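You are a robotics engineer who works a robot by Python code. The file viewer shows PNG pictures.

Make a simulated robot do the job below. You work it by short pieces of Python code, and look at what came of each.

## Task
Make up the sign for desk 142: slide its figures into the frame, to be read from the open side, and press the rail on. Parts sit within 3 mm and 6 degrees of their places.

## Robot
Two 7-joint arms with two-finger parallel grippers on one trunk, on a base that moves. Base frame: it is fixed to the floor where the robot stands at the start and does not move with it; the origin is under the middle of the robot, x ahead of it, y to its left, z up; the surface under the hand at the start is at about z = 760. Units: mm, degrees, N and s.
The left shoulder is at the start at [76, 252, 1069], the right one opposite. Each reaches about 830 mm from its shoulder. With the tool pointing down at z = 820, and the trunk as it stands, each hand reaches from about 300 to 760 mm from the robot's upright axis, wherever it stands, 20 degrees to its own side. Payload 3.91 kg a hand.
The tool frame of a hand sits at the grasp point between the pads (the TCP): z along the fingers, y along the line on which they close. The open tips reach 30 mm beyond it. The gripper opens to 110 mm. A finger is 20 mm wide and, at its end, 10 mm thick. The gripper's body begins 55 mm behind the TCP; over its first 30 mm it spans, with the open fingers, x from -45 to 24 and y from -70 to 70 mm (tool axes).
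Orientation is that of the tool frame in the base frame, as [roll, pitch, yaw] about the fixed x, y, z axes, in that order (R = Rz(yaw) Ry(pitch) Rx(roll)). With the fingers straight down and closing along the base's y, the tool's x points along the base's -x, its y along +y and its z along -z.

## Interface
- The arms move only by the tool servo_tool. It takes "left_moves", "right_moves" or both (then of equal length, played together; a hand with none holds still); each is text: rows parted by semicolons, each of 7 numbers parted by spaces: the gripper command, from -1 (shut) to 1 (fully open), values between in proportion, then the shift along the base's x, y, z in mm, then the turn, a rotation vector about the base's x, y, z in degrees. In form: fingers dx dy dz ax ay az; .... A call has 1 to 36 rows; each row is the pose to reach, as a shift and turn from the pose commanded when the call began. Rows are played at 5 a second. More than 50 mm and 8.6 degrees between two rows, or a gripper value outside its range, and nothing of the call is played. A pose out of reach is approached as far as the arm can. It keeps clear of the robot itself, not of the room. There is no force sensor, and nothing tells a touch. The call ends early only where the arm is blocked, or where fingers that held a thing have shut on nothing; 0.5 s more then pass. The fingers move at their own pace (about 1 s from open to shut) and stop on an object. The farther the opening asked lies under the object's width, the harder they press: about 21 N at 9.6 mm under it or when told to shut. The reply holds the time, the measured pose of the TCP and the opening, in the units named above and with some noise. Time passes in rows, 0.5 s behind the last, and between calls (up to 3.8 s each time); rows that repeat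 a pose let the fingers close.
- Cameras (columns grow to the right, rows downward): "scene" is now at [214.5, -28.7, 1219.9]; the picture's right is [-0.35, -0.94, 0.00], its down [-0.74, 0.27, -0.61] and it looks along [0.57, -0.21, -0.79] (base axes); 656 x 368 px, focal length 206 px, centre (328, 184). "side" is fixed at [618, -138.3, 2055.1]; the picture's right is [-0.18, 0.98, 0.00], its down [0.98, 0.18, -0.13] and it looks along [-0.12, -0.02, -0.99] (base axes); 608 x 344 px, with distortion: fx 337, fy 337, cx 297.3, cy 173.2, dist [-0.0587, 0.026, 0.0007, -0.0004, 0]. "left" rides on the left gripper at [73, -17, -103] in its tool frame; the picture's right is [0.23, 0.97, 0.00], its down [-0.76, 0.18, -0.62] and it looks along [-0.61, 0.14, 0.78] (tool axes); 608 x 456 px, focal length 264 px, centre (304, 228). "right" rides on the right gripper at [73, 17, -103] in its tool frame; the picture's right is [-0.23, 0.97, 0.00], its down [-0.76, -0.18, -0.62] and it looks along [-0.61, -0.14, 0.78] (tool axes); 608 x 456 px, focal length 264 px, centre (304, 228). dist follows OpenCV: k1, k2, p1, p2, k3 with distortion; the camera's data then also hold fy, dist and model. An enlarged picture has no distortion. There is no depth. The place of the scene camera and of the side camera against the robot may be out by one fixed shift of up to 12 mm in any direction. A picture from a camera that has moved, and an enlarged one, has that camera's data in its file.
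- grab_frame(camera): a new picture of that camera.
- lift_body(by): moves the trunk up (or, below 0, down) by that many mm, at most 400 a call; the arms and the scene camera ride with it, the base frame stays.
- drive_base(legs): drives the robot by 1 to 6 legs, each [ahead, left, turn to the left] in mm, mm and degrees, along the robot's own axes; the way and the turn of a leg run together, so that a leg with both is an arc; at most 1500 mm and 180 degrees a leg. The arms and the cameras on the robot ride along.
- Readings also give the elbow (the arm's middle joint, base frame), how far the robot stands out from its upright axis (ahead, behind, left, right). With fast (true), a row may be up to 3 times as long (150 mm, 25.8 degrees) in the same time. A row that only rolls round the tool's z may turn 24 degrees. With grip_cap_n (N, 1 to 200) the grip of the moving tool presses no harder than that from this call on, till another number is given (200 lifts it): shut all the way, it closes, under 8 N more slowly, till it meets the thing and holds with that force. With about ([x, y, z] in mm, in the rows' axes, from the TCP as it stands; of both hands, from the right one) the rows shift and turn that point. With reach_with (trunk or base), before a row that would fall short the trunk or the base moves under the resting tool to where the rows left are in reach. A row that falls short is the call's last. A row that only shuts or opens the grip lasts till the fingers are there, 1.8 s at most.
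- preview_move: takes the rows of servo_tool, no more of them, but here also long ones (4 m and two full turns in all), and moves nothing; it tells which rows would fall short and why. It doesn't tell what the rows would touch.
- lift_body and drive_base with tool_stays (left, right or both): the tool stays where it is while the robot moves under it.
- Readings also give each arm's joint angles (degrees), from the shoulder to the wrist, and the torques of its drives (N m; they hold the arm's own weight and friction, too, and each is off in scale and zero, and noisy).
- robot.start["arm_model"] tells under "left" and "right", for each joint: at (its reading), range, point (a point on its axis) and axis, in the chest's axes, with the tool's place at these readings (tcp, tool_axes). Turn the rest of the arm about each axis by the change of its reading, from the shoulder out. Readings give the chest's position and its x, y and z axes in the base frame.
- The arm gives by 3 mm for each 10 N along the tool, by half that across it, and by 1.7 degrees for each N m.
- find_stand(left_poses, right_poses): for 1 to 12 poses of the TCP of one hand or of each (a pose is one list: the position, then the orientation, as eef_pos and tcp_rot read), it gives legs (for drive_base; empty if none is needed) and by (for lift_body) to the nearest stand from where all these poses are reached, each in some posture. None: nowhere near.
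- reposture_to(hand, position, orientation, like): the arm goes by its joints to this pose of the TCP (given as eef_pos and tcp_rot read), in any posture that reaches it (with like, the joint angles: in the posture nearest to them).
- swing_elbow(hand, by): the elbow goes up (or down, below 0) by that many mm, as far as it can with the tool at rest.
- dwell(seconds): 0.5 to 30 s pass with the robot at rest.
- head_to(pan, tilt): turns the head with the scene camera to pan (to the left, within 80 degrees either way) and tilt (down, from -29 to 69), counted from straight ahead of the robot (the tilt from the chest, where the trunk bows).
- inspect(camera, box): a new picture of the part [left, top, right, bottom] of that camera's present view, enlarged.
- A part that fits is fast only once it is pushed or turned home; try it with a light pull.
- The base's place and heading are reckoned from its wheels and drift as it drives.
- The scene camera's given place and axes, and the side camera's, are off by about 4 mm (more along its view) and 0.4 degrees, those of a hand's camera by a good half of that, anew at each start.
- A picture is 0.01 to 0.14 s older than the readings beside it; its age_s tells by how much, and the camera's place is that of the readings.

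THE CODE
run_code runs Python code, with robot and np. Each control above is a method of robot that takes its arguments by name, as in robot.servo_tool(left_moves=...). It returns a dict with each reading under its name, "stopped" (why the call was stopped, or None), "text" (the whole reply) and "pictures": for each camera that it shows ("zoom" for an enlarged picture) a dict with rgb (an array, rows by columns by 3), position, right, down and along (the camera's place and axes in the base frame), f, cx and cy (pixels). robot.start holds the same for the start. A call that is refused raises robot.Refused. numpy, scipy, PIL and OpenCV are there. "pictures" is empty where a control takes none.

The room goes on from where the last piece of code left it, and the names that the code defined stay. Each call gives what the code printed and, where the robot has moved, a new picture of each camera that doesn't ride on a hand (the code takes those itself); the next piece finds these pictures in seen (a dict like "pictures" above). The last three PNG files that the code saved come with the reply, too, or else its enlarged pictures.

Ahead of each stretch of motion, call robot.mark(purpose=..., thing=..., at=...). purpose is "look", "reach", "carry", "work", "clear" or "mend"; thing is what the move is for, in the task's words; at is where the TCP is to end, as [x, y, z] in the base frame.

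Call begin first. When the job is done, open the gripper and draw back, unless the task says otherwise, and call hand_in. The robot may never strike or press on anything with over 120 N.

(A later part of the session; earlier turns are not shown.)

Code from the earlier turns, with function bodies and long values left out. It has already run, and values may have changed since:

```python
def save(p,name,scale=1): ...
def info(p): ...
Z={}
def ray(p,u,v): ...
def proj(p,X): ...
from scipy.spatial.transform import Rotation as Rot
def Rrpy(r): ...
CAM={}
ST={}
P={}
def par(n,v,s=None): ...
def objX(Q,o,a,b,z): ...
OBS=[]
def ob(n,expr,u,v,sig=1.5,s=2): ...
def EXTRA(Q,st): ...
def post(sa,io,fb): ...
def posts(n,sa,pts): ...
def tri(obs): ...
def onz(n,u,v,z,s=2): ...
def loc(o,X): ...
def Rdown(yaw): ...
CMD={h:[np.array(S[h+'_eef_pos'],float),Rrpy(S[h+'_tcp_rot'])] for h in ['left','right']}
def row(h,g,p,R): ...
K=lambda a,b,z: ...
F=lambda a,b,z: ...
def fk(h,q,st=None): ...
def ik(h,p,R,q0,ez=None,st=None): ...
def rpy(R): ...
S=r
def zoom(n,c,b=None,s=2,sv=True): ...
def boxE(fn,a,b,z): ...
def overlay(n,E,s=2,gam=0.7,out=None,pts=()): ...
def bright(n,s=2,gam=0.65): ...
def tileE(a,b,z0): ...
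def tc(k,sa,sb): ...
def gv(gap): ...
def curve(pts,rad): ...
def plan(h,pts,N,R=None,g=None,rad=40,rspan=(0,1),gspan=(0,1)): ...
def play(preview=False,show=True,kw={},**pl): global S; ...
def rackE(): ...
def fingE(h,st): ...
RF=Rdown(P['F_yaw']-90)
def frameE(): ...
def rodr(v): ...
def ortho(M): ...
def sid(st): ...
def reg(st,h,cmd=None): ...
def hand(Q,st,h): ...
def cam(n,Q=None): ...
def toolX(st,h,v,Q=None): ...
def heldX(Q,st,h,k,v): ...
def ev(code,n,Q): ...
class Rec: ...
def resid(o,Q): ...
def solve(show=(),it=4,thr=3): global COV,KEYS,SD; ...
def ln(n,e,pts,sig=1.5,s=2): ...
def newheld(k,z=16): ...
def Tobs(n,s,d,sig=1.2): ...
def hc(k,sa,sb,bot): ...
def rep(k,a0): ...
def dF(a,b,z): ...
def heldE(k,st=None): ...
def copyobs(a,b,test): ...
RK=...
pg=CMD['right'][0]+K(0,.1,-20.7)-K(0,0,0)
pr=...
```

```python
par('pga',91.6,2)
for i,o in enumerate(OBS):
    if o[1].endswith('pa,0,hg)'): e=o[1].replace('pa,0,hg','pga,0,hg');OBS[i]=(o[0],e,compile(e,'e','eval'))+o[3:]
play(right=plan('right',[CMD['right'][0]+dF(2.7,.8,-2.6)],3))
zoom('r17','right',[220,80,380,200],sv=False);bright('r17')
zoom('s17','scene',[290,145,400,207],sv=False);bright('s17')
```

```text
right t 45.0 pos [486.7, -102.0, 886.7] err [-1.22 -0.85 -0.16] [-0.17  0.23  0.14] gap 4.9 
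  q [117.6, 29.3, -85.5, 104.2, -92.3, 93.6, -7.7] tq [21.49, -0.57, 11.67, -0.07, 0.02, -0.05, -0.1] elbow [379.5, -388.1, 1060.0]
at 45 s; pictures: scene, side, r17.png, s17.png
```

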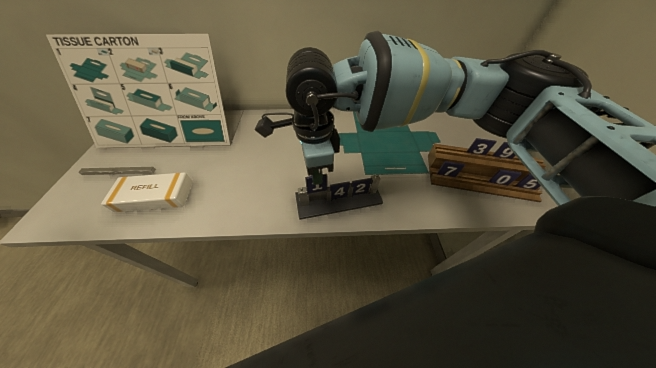

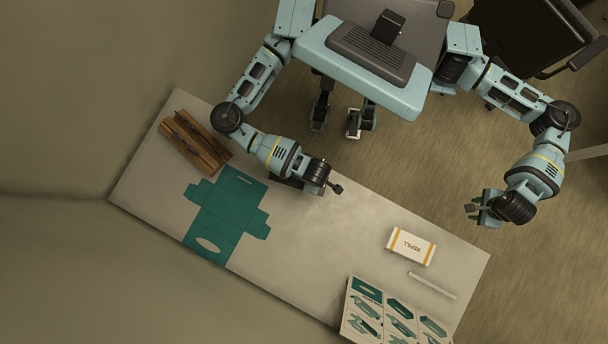

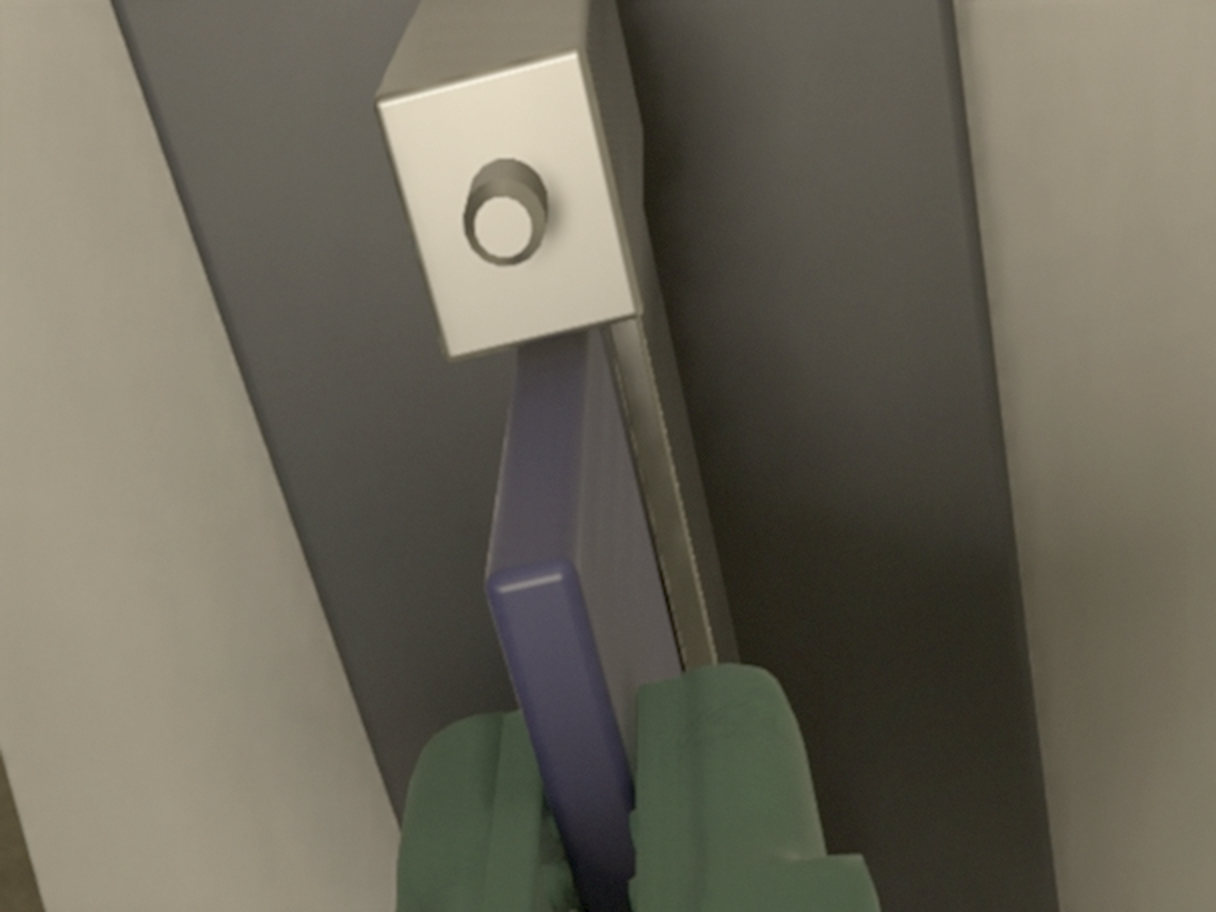

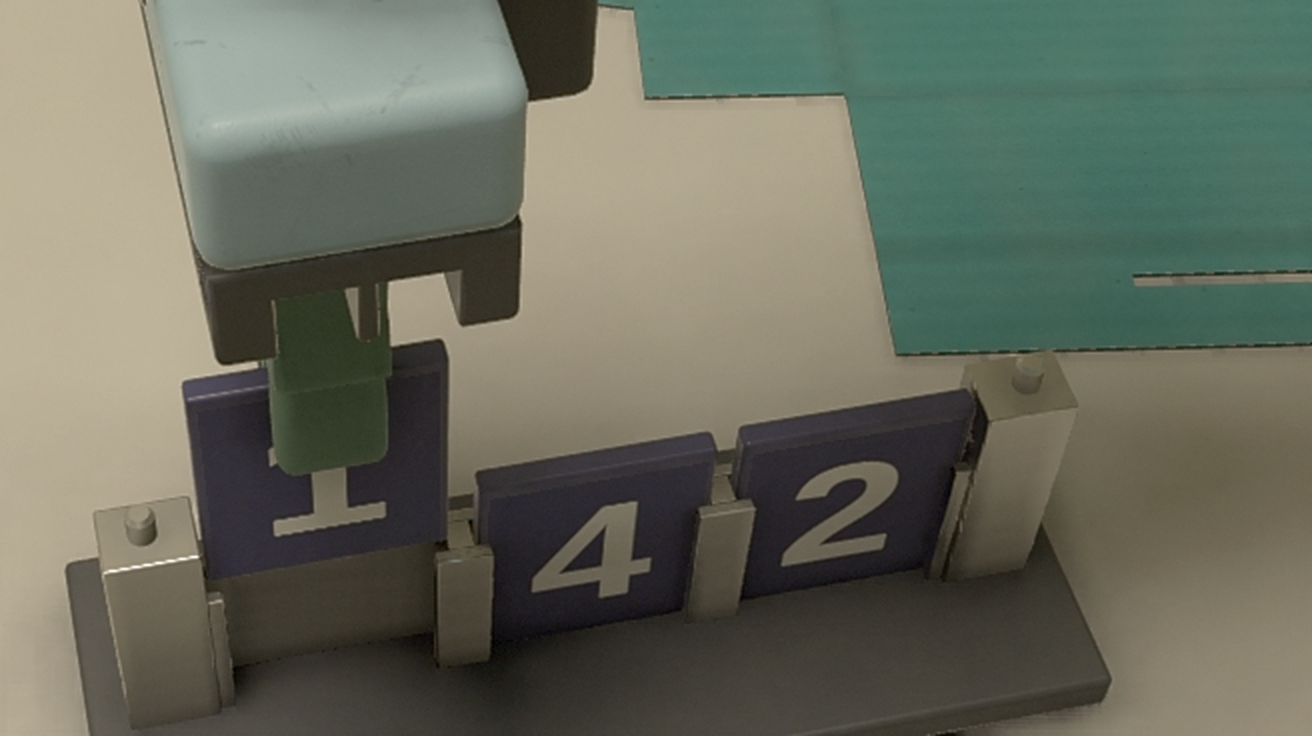

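```python
copyobs('r16','r17',lambda e:'HT' in e);copyobs('s16','s17',lambda e:'HT' not in e)
posts('r17',1,[(374,100),(447,361),(642,315),(581,50)]);ob('r17',"F(pga,0,hg)",502,227)
ln('r17',"F(-80,sb,hw),F(80,sb,hw)",[(606,326),(686,664)]);ln('r17',"F(-80,wb,hw),F(80,wb,hw)",[(639,320),(717,660)])
for sa,sb,bot,u,v in [(1,1,0,180,381),(-1,1,0,443,338),(-1,-1,0,449,356),(1,-1,1,209,580),(-1,-1,1,448,541),(1,-1,0,183,400)]: ob('s17',hc('h1',sa,sb,bot),u,v,1.5)
solve(['W','TH','sf','sb','hb','H','p','hp','hg'],it=3);rep('h1',1)
bc=loc('F',heldX(P,S,'right','h1',[0,0,P['H']]));da,db=2*P['ta']-bc[0],(P['sf']+P['sb'])/2-bc[1];h0=bc[2]-P['hw'];print(da,db,h0)
if max(abs(da),abs(db))<.8:
    robot.mark(purpose='work',thing='figure 1',at=F(56,0,85).round(1).tolist())
    p0=CMD['right'][0]
    play(right=[(-1,p0+dF(da*.8,db*.8,z),RF) for z in [-.2*h0,-.6*h0,-h0-.8,-h0-3,-h0-5.3]])
    zoom('r18','right',[220,80,380,200],sv=False);bright('r18')
    zoom('s18','scene',[290,145,400,207],sv=False);bright('s18')
```

```text
rms 0.6844437386293896
H=57.81±0.17, TH=2.77±0.02, W=24.74±0.04, hb=11.94±0.39, hg=77.26±0.41, hp=70.22±0.37, pa=91.33±0.10, pd=7.59±0.03, pga=92.13±0.12, pw=9.44±0.03, sb=3.47±0.06, sf=-3.31±0.06
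bottom 1 [80.47  0.2  54.3 ] top [ 80.49   0.39 112.11]
bottom -1 [30.99  0.3  54.32] top [ 31.01   0.49 112.13]
bottom centre [55.73  0.25 54.31] slot 56.032884443438085 0.07888463600541562 hw 51.727440744086444 hb 11.943973666176563 hand [ 54.86   0.29 127.32] cmd [ 55.41   0.13 127.69] [0.95, 0.2, 15.19, 0.03, 0.17, 0.01]
0.30667143211238823 -0.16853968378014828 2.579058927678993
right t 46.3 pos [487.3, -101.9, 879.5] err [-0.52 -1.01  0.51] [-0.28  0.14  0.14] gap 4.9 
  q [116.8, 29.3, -85.9, 104.2, -93.2, 93.0, -7.6] tq [21.54, -0.44, 11.6, 0.06, 0.01, -0.11, -0.09] elbow [382.3, -388.5, 1055.7]
at 46 s; pictures: scene, side, r18.png, s18.png
```

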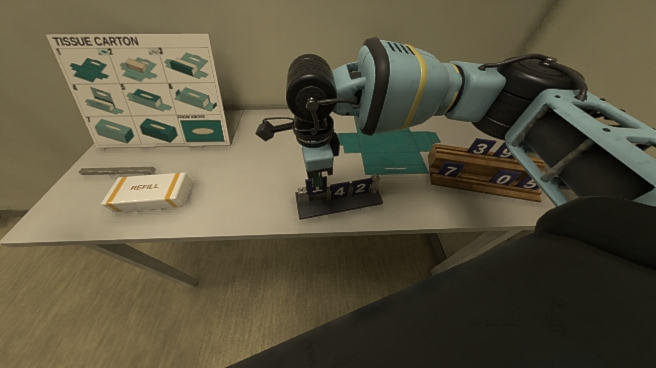

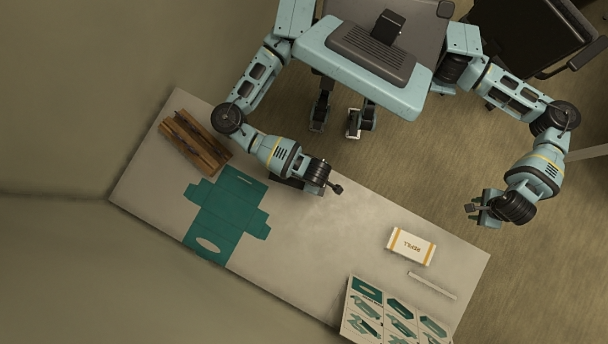

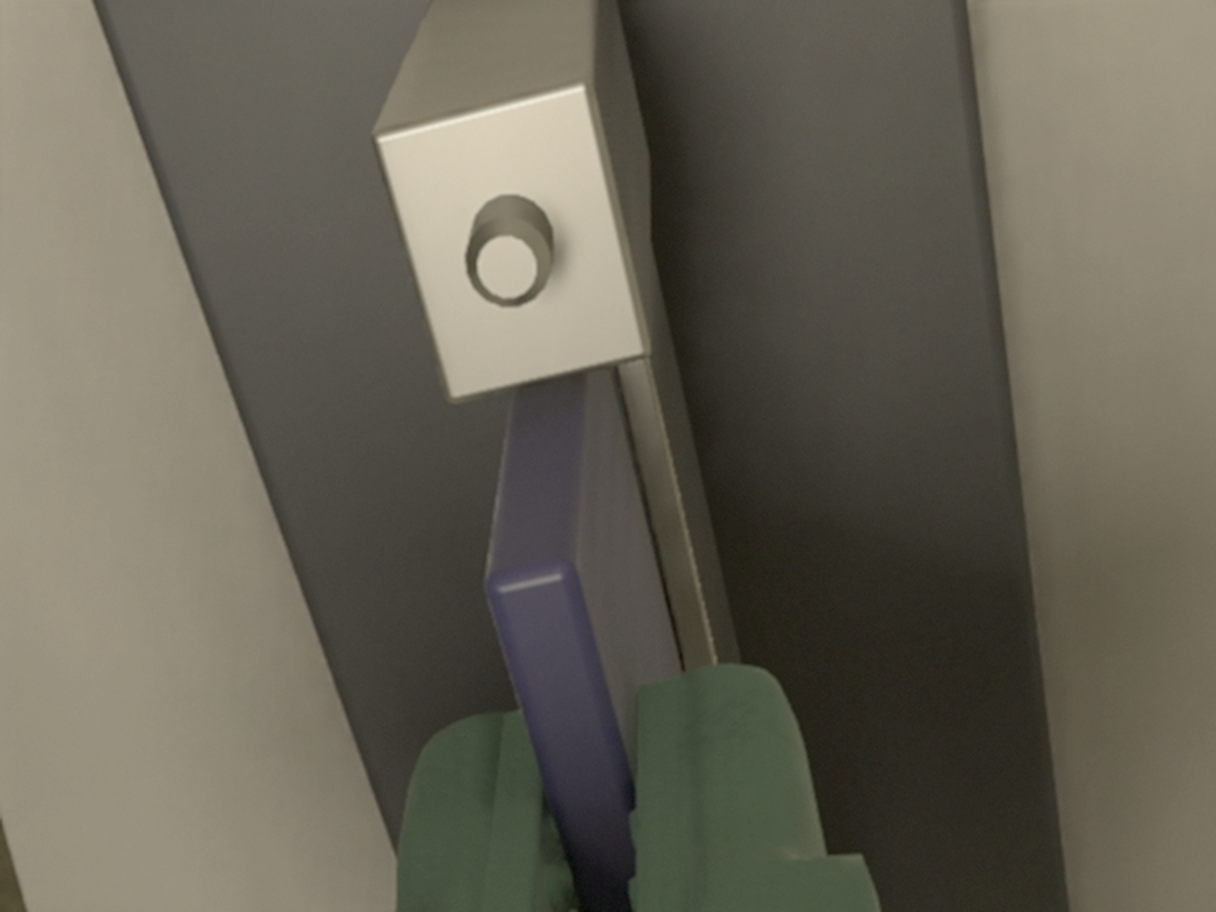

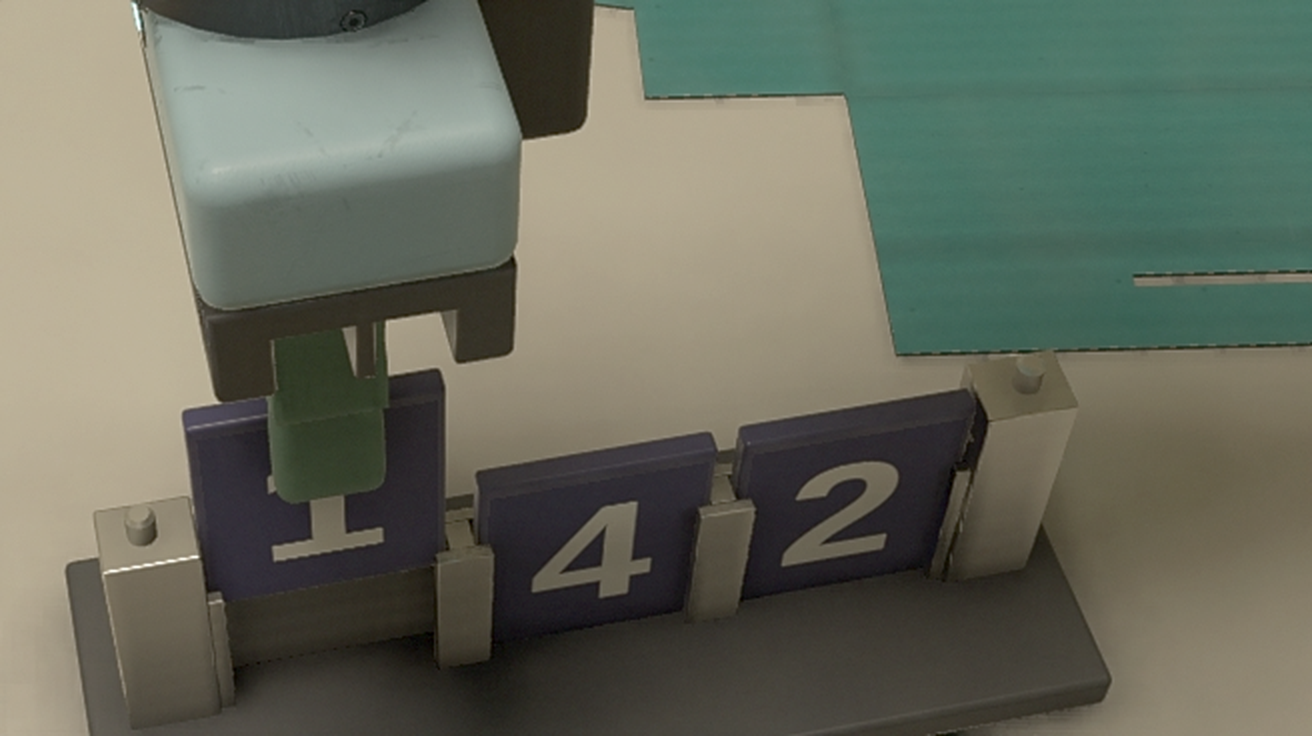

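```python
play(right=plan('right',[CMD['right'][0]+dF(0,0,-34.3)],6))
if abs(S['right_eef_pos'][2]-CMD['right'][0][2])<2.5 and not S['stopped']:
    robot.mark(purpose='clear',thing='figure 1',at=(CMD['right'][0]+[0,0,30]).round(1).tolist())
    play(right=[(gv(26),CMD['right'][0],RF)])
zoom('rl1','scene',[70,145,170,201],sv=False);bright('rl1',gam=.8)
zoom('rl2','side',[395,258,475,303],sv=False);bright('rl2',gam=1)
zoom('rl3','side',[300,200,554,344],sv=False);bright('rl3',gam=.8)
```

```text
right t 47.7 pos [487.9, -100.5, 845.0] err [0.08 0.39 0.31] [-0.27  0.24  0.14] gap 4.9 
  q [113.7, 29.1, -87.8, 103.6, -96.7, 90.3, -8.0] tq [21.44, -0.71, 11.92, 0.79, 0.02, -0.58, -0.1] elbow [377.9, -386.9, 1039.0]
right t 48.5 pos [487.9, -100.3, 845.0] err [0.08 0.59 0.31] [-0.27  0.24  0.14] gap 25.9 
  q [113.7, 29.1, -87.8, 103.6, -96.7, 90.3, -8.0] tq [21.81, -0.11, 11.75, 0.7, 0.03, -0.04, -0.07] elbow [377.9, -386.9, 1039.0]
at 49 s; pictures: scene, side, rl1.png, rl2.png, rl3.png
```

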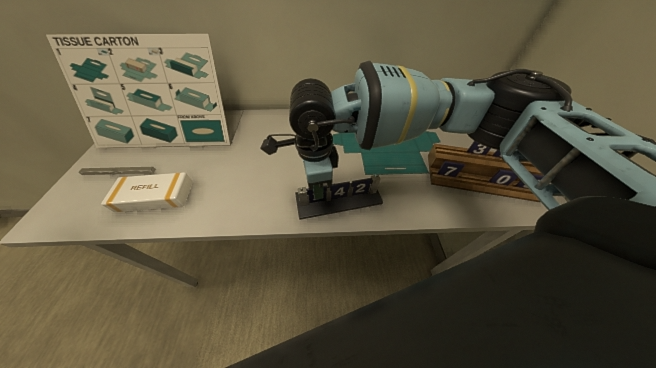

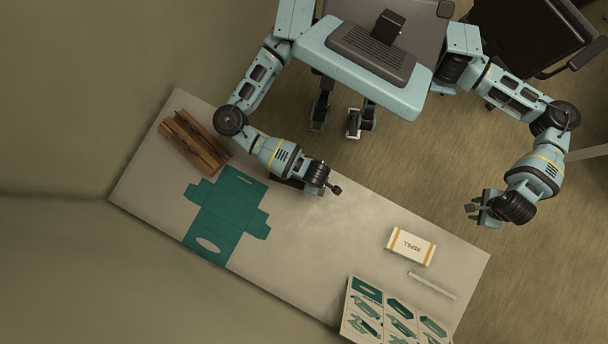

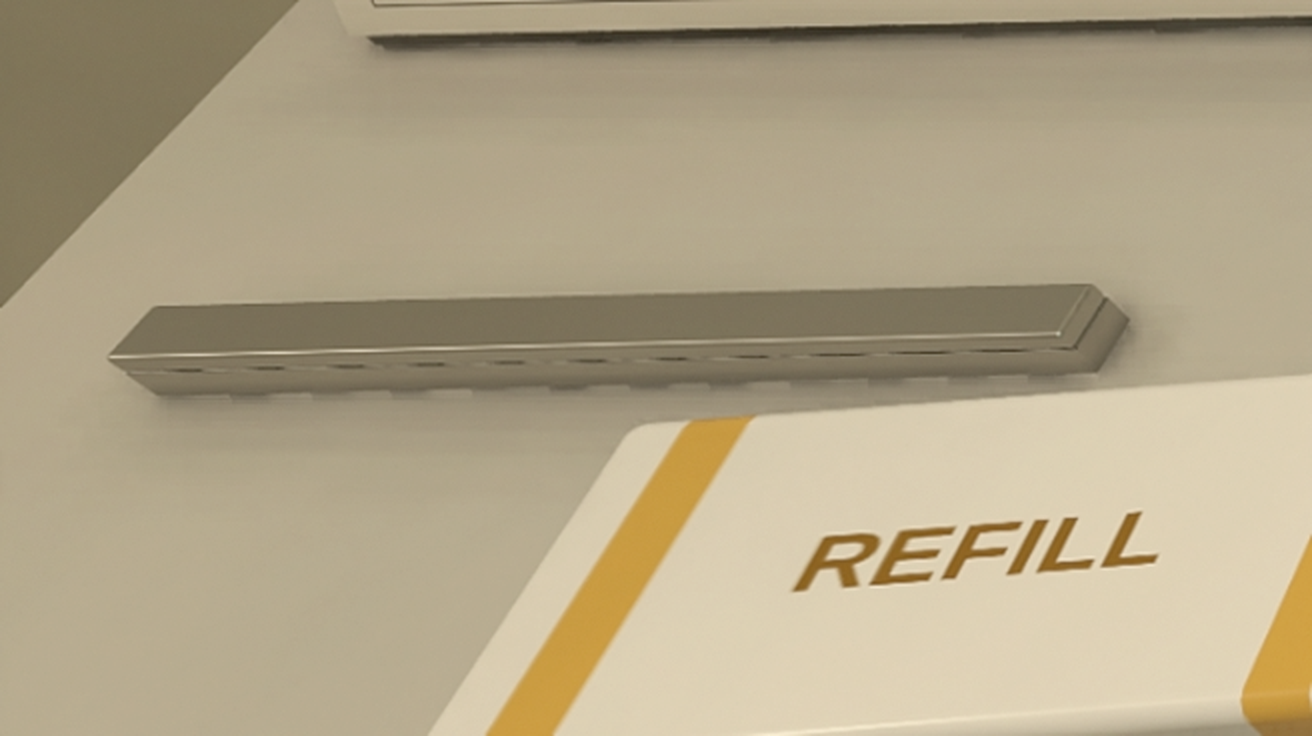

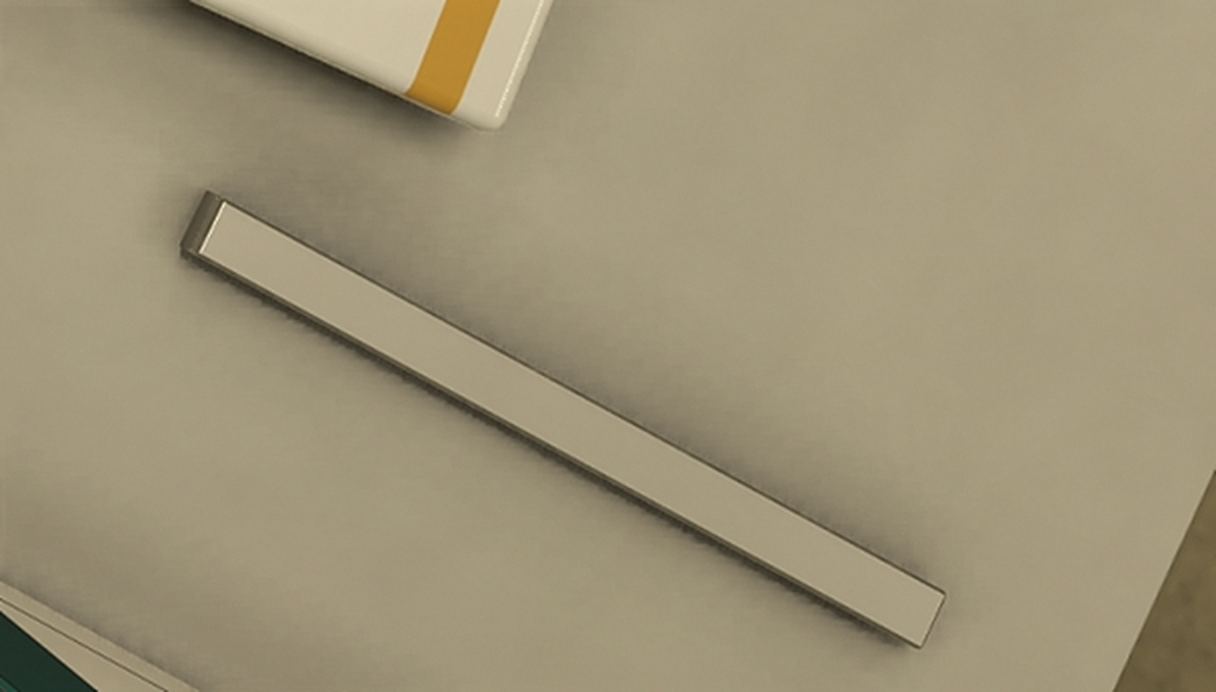

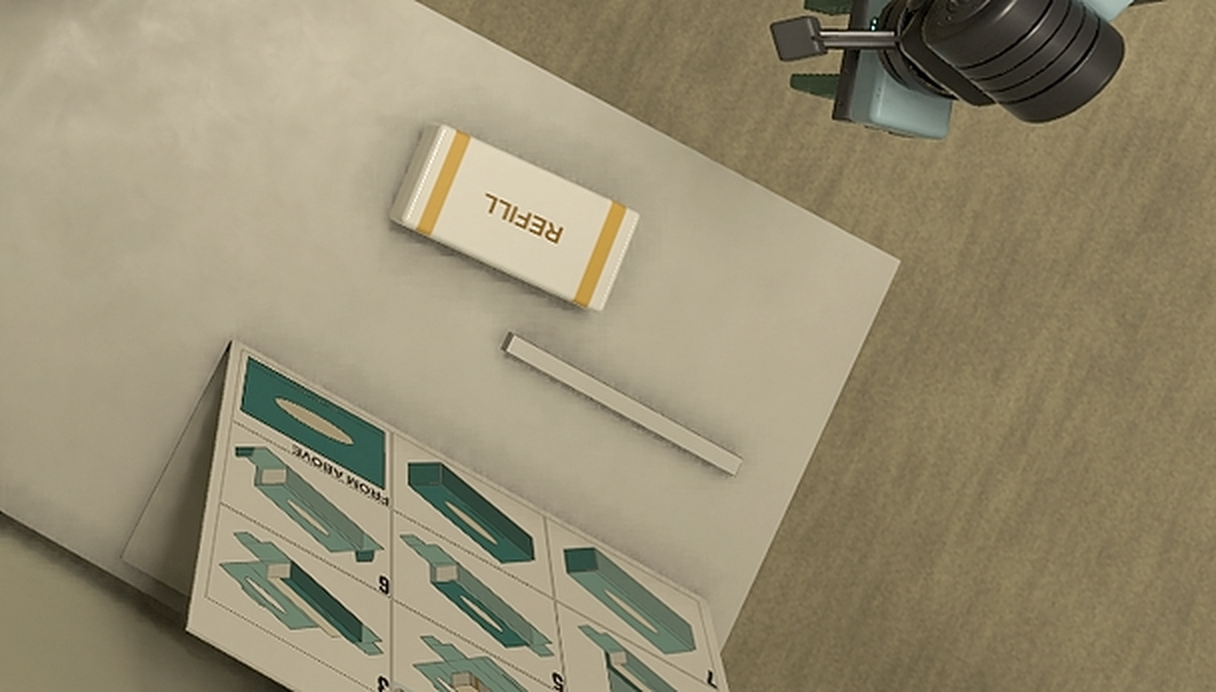

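```python
zoom('b1','side',[280,0,580,170],sv=False);bright('b1',gam=.6)
zoom('b2','left',sv=False);bright('b2',gam=.7)
zoom('b3','right',sv=False);bright('b3',gam=.7)
print(tri([('r1',245,150),('sall',628,262)]),S['stands out'])
for k,v in dict(L_x=788,L_y=412,L_yaw=-17.7).items(): par(k,v)
par('rl',101,2);par('rw',7.5,1);par('rh',13,3)
def rc(o,sa,sb,top): return f"O('{o}',{sa}*rl,{sb}*rw,{'rh' if top else 0})"
for n,L_ in [('rl1',[(1,1,1,155,307),(1,-1,1,107,358),(-1,1,1,1092,283),(-1,-1,1,1059,335),(-1,1,0,1130,319),(-1,-1,0,1096,373),(1,-1,0,159,396)]),('rl2',[(1,1,1,920,648),(1,-1,1,947,594),(-1,1,1,199,252),(-1,-1,1,224,199),(-1,-1,0,207,189),(-1,1,0,180,243)])]:
    for sa,sb,t,u,v in L_: ob(n,rc('L',sa,sb,t),u,v,2)
solve(['L_','rl','rw','rh','zt','F_'],it=3)
```

```text
(array([  78.69, -165.91,  225.9 ]), [66.9, 66.9]) [556.0, 308.0, 614.0, 448.0]
rms 0.679825970279587
F_x=480.21±0.24, F_y=-156.03±0.27, F_yaw=-7.86±0.06, L_x=786.80±0.91, L_y=411.98±1.10, L_yaw=-17.92±0.10, rh=12.47±0.32, rl=101.03±0.26, rw=7.63±0.14, zt=759.34±0.79
at 49 s; pictures: b1.png, b2.png, b3.png
```

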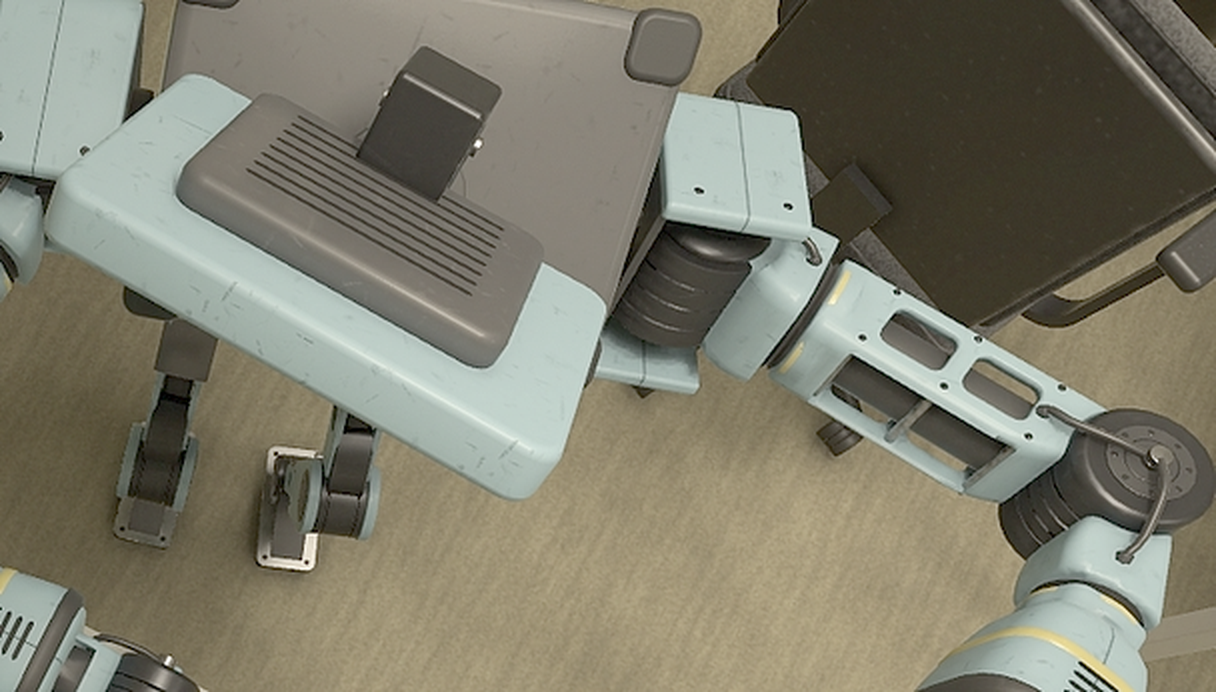

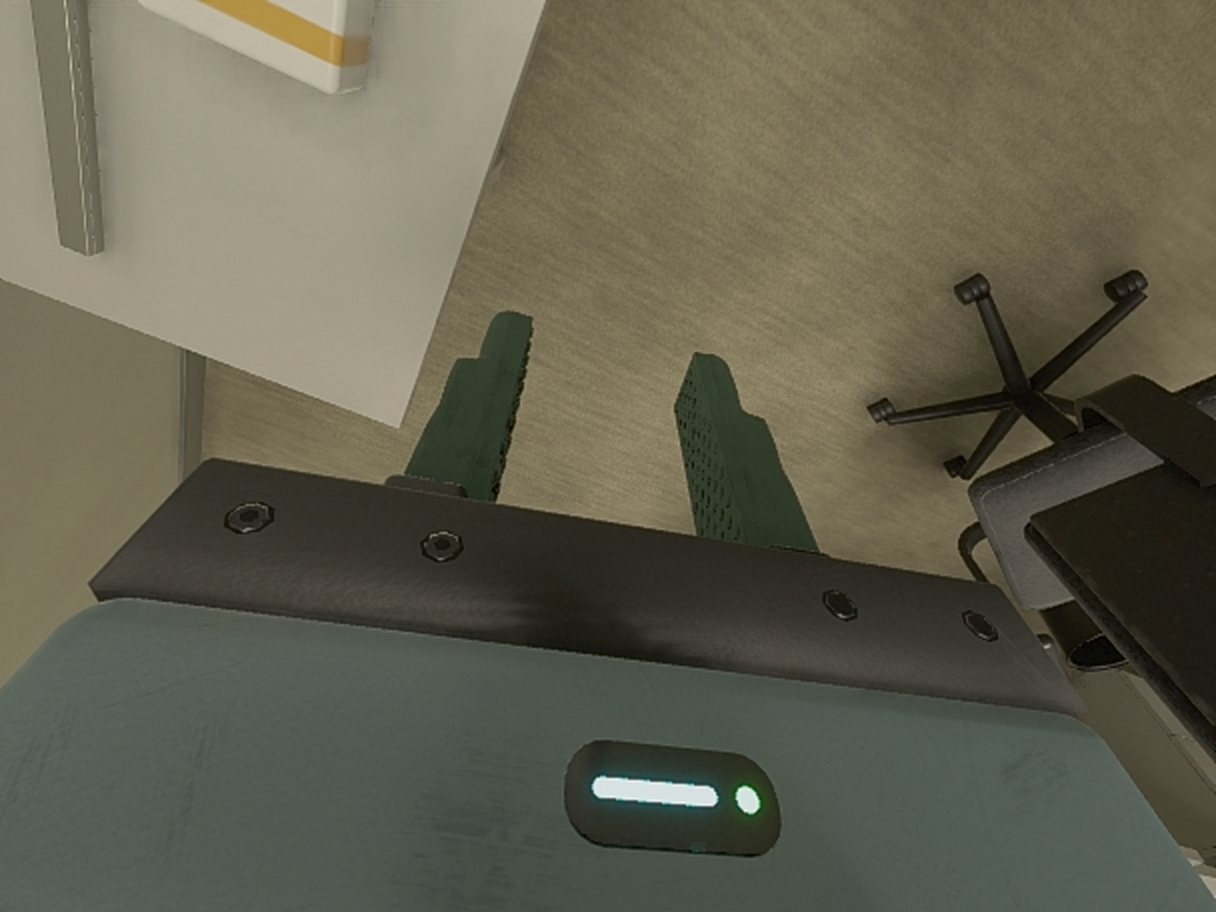

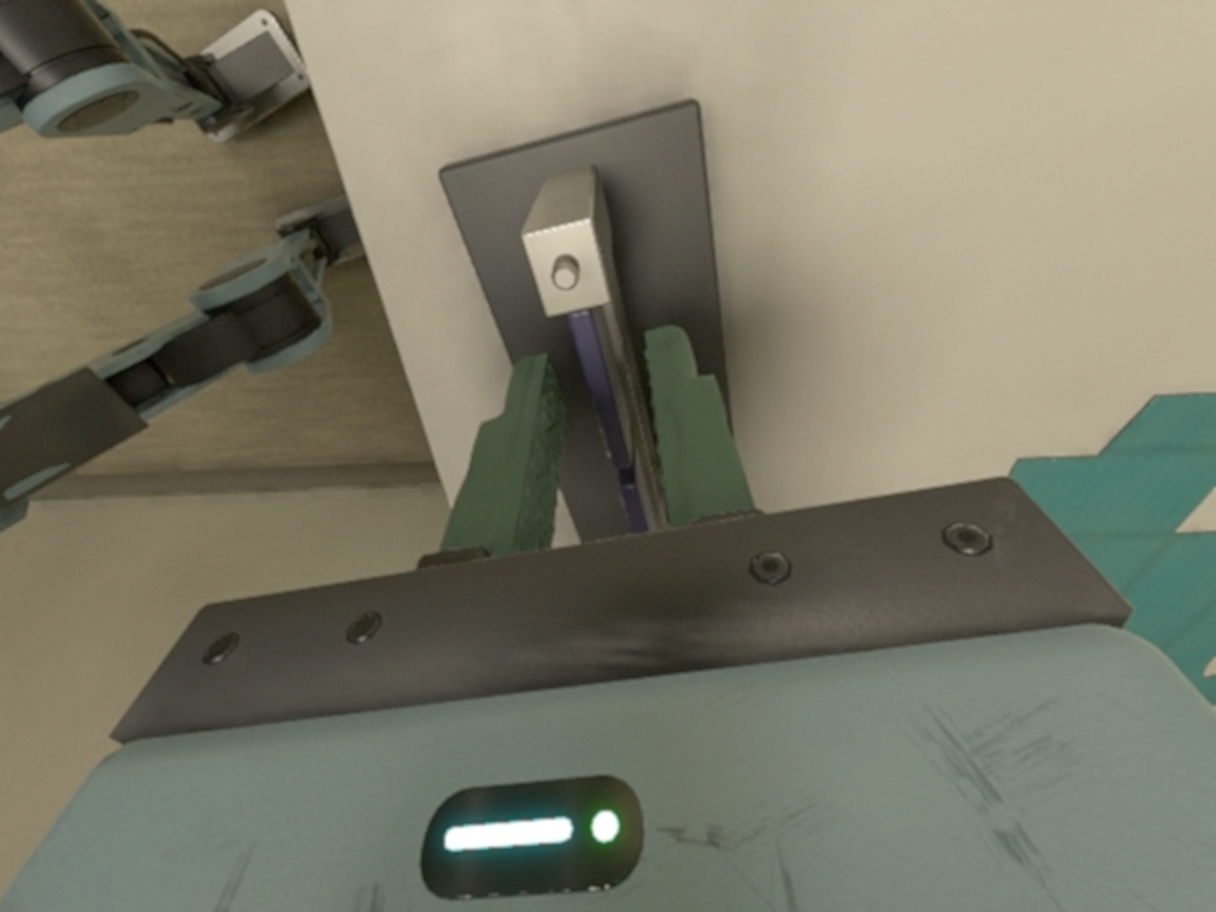

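```python
L=lambda a,b,z:objX(P,'L',a,b,z)
def Rz(d): return Rot.from_euler('z',d,degrees=True).as_matrix()
for bx,by,th in [(150,75,-15),(130,60,-15),(130,70,-18),(120,90,-18),(150,50,-10),(160,30,-5),(140,50,-12),(110,100,-22)]:
    q=np.array(S['left_joint angles']);print((bx,by,th),'edge dist',round(410-.949*bx+.315*by))
    for X,yw in [(L(0,0,32),72),(L(0,0,150),72),(F(0,0,150),82),(F(0,0,102),82),(F(-85,0,112),82)]:
        p=Rz(-th)@(X-[bx,by,0]);q,e,el=ik('left',p,Rdown(yw-th),q);print('   ',p.round(),q.round(),round(e,1),el.round())
CAM['sc']='scene';Z['sc']=seen['scene'];ST['sc']=S
print(onz('sc',400,290,760,1),onz('sc',400,290,1050,1))
print('box',[loc('L',tri([('rl1',a,b),('rl2',c,d)])[0]) for a,b,c,d in [(690,421,453,115),(755,416,406,94)]])
print('sheet',loc('L',onz('rl3',233,340,765)),loc('L',onz('rl3',707,597,765)),loc('L',tri([('rl3',186,632),('sc',416,68)])[0]))
```

```text
(150, 75, -15) edge dist 291
    [528. 490. 791.] [ 121.   66. -106.   83.  -88.   73.  -77.] 0.0 [ 237.  545. 1068.]
    [528. 490. 909.] [ 133.   68. -102.   85.  -86.   89.  -76.] 0.0 [ 225.  550. 1101.]
    [ 379. -138.  909.] [133.  -9. -97.  90. -78.  82.  15.] 0.0 [ 392.  168. 1139.]
    [ 379. -138.  861.] [ 129.  -10. -101.   90.  -82.   78.   16.] 0.0 [ 395.  164. 1113.]
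    [ 389. -222.  871.] [118. -23. -90.  69. -93.  89.   9.] 5.9 [ 369.   95. 1062.]
(130, 60, -15) edge dist 306
    [543. 510. 791.] [ 120.   64. -105.   75.  -86.   74.  -82.] 0.0 [ 248.  538. 1065.]
    [543. 510. 909.] [ 132.   66. -102.   78.  -85.   89.  -81.] 0.0 [ 237.  544. 1102.]
    [ 394. -118.  909.] [133.  -6. -97.  92. -79.  81.  13.] 0.0 [ 397.  188. 1139.]
    [ 394. -118.  861.] [ 129.   -7. -101.   92.  -83.   78.   14.] 0.0 [ 400.  184. 1114.]
    [ 405. -202.  871.] [ 127.  -22. -100.   69.  -80.   81.    6.] 0.0 [ 372.  102. 1104.]
(130, 70, -18) edge dist 309
    [519. 528. 791.] [ 121.   69. -107.   79.  -87.   73.  -80.] 0.0 [ 224.  551. 1068.]
    [519. 528. 909.] [ 133.   71. -102.   82.  -86.   90.  -79.] 0.0 [ 212.  556. 1099.]
    [ 403. -107.  909.] [133.  -4. -97.  92. -79.  82.  15.] 0.0 [ 399.  199. 1138.]
    [ 403. -107.  861.] [ 129.   -5. -101.   92.  -83.   78.   16.] 0.0 [ 402.  196. 1113.]
    [ 418. -190.  871.] [ 127.  -20. -100.   70.  -81.   81.    8.] 0.0 [ 378.  113. 1103.]
(120, 90, -18) edge dist 324
    [535. 512. 791.] [ 120.   65. -106.   78.  -87.   74.  -78.] 0.0 [ 240.  543. 1066.]
    [535. 512. 909.] [ 132.   67. -102.   80.  -86.   89.  -78.] 0.0 [ 228.  548. 1101.]
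    [ 419. -123.  909.] [132.  -7. -97.  86. -79.  82.  11.] 0.0 [ 397.  183. 1134.]
    [ 419. -123.  861.] [ 128.   -7. -101.   86.  -82.   78.   12.] 0.0 [ 400.  180. 1109.]
    [ 434. -206.  871.] [123. -23. -96.  61. -85.  85.   4.] 0.0 [ 370.   95. 1085.]
(150, 50, -10) edge dist 283
    [564. 467. 791.] [ 119.   59. -104.   76.  -87.   74.  -82.] 0.0 [ 272.  522. 1063.]
    [564. 467. 909.] [ 131.   61. -101.   78.  -85.   89.  -81.] 0.0 [ 262.  528. 1104.]
    [ 361. -146.  909.] [133. -11. -96.  91. -78.  81.  13.] 0.0 [ 390.  159. 1141.]
    [ 361. -146.  861.] [ 129.  -12. -101.   91.  -82.   77.   14.] 0.0 [ 392.  155. 1116.]
    [ 364. -230.  871.] [118. -23. -90.  73. -93.  89.   8.] 11.4 [ 369.   95. 1061.]
(160, 30, -5) edge dist 268
    [591. 435. 791.] [ 119.   53. -103.   71.  -87.   75.  -85.] 0.0 [ 299.  499. 1059.]
    [591. 435. 909.] [ 130.   54. -100.   74.  -84.   88.  -84.] 0.0 [ 291.  506. 1105.]
    [ 335. -157.  909.] [134. -14. -96.  93. -78.  81.  12.] 0.0 [ 384.  144. 1143.]
    [ 335. -157.  861.] [ 130.  -15. -101.   93.  -82.   77.   13.] 0.0 [ 387.  140. 1118.]
    [ 331. -242.  871.] [118. -23. -90.  79. -94.  88.   9.] 20.9 [ 369.   95. 1059.]
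(140, 50, -12) edge dist 293
    [557. 489. 791.] [ 120.   61. -105.   75.  -86.   74.  -83.] 0.0 [ 263.  528. 1064.]
    [557. 489. 909.] [ 131.   63. -101.   77.  -85.   89.  -82.] 0.0 [ 252.  534. 1103.]
    [ 376. -131.  909.] [133.  -8. -97.  92. -78.  81.  13.] 0.0 [ 394.  175. 1140.]
    [ 376. -131.  861.] [ 129.   -9. -101.   92.  -83.   77.   14.] 0.0 [ 397.  171. 1115.]
    [ 382. -216.  871.] [118. -23. -90.  70. -93.  90.   7.] 1.2 [ 369.   95. 1062.]
(110, 100, -22) edge dist 337
    [511. 543. 791.] [ 121.   70. -107.   79.  -87.   73.  -78.] 0.0 [ 215.  556. 1068.]
    [511. 543. 909.] [ 133.   72. -102.   82.  -86.   90.  -77.] 0.0 [ 203.  560. 1098.]
    [439. -99. 909.] [132.  -3. -98.  87. -79.  83.  12.] 0.0 [ 401.  206. 1133.]
    [439. -99. 861.] [ 128.   -3. -101.   87.  -83.   79.   13.] 0.0 [ 404.  203. 1108.]
    [ 460. -181.  871.] [ 126.  -19. -100.   62.  -81.   82.    4.] 0.0 [ 379.  115. 1097.]
[ 234.53 -191.74  760.  ] [ 217.43  -86.04 1050.  ]
box [array([-69.33, -52.93,  39.76]), array([-81.72, -52.02,  39.79])]
sheet [-295.32  104.61    5.66] [124.54 101.49   5.66] [-294.87  257.47  263.64]
at 49 s; pictures: none, as the robot has not moved
```

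```python
robot.mark(purpose='clear',thing='figure 1',at=[385,-400,1000])
p0=CMD['right'][0]
pr=plan('right',[p0+[0,0,90],[385,-400,1000]],20,Rdown(0),rad=60,rspan=(.07,1))
if 'every row' in play(True,right=pr):
    play(right=pr)
    zoom('s19','scene',[290,155,400,217],sv=False);bright('s19')
    robot.mark(purpose='reach',thing='rail',at=L(0,0,33).round(1).tolist())
    Sb=S;S=robot.drive_base(legs=[[106,95,-20]]);print(S['text'])
```

```text
every row is in reach
right t 52.9 pos [383.8, -398.5, 999.5] err [-1.2  1.5 -0.5] [ 0.  -0.1  0.2] gap 25.9 
  q [120.2, 81.3, -67.5, 122.5, -78.2, 108.1, -137.1] tq [10.56, 0.33, 10.6, -1.27, 0.1, -0.11, -0.08] elbow [153.4, -575.2, 1087.0]
time_s: 54.7
left_eef_pos: [735.5, 298.5, 1000.7]
left_tcp_rot: [-180.0, 0.0, -113.4]
left_finger_gap: 44.1
left_joint angles: [142.2, 66.9, -97.9, 96.9, -80.6, 100.2, -63.2]
left_joint torques: [12.45, -4.08, 7.83, -0.93, 0.15, -0.07, 0.03]
left_elbow: [520.0, 511.4, 1130.7]
right_eef_pos: [346.2, -432.1, 1001.1]
right_tcp_rot: [180.0, 0.1, 159.9]
right_finger_gap: 25.9
right_joint angles: [120.2, 81.3, -67.5, 122.6, -78.2, 108.0, -137.0]
right_joint torques: [11.14, -0.19, 10.09, -1.43, 0.01, 0.09, -0.05]
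right_elbow: [69.3, -517.6, 1088.6]
trunk travel left (down, up): [-342.0, 172.0]
robot x, y, heading: [118.8, 76.2, -19.9]
stands out: [556.0, 308.0, 615.0, 647.0]
chest position: [177.5, 54.5, 1089.2]
chest axes: [[0.8028, -0.2932, -0.5191], [0.3429, 0.9394, -0.0003], [0.4877, -0.1777, 0.8547]]
head pan, tilt: [-20.3, 52.3]
at 55 s; pictures: scene, side, s19.png
```

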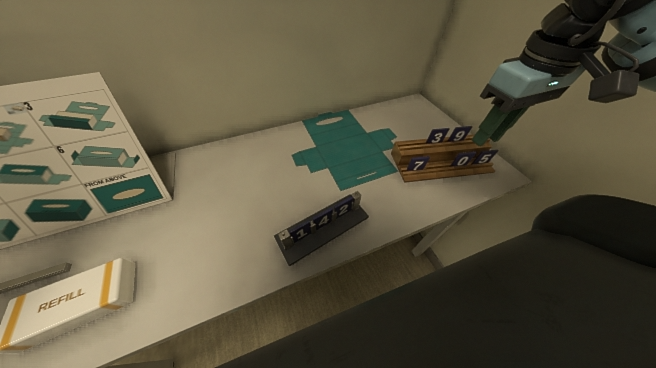

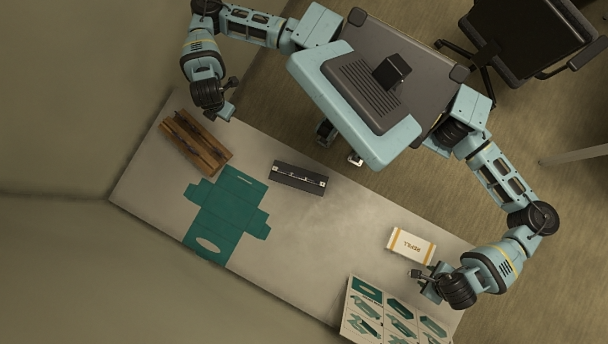

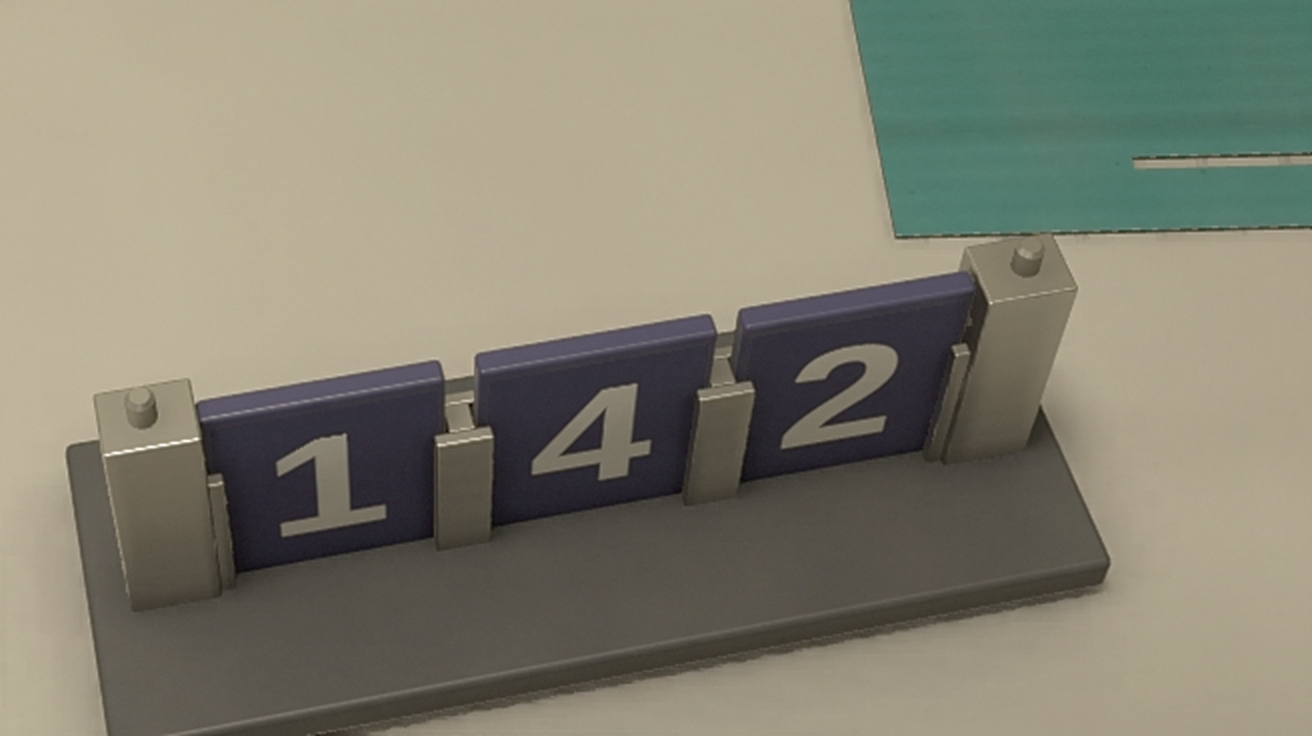

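```python
zoom('s20','scene',[250,185,400,269],sv=False);bright('s20')
zoom('l20','left',sv=False);bright('l20',gam=.8)
zoom('r20','right',[440,30,608,156],sv=False);bright('r20')
```

```text
at 55 s; pictures: s20.png, l20.png, r20.png
```

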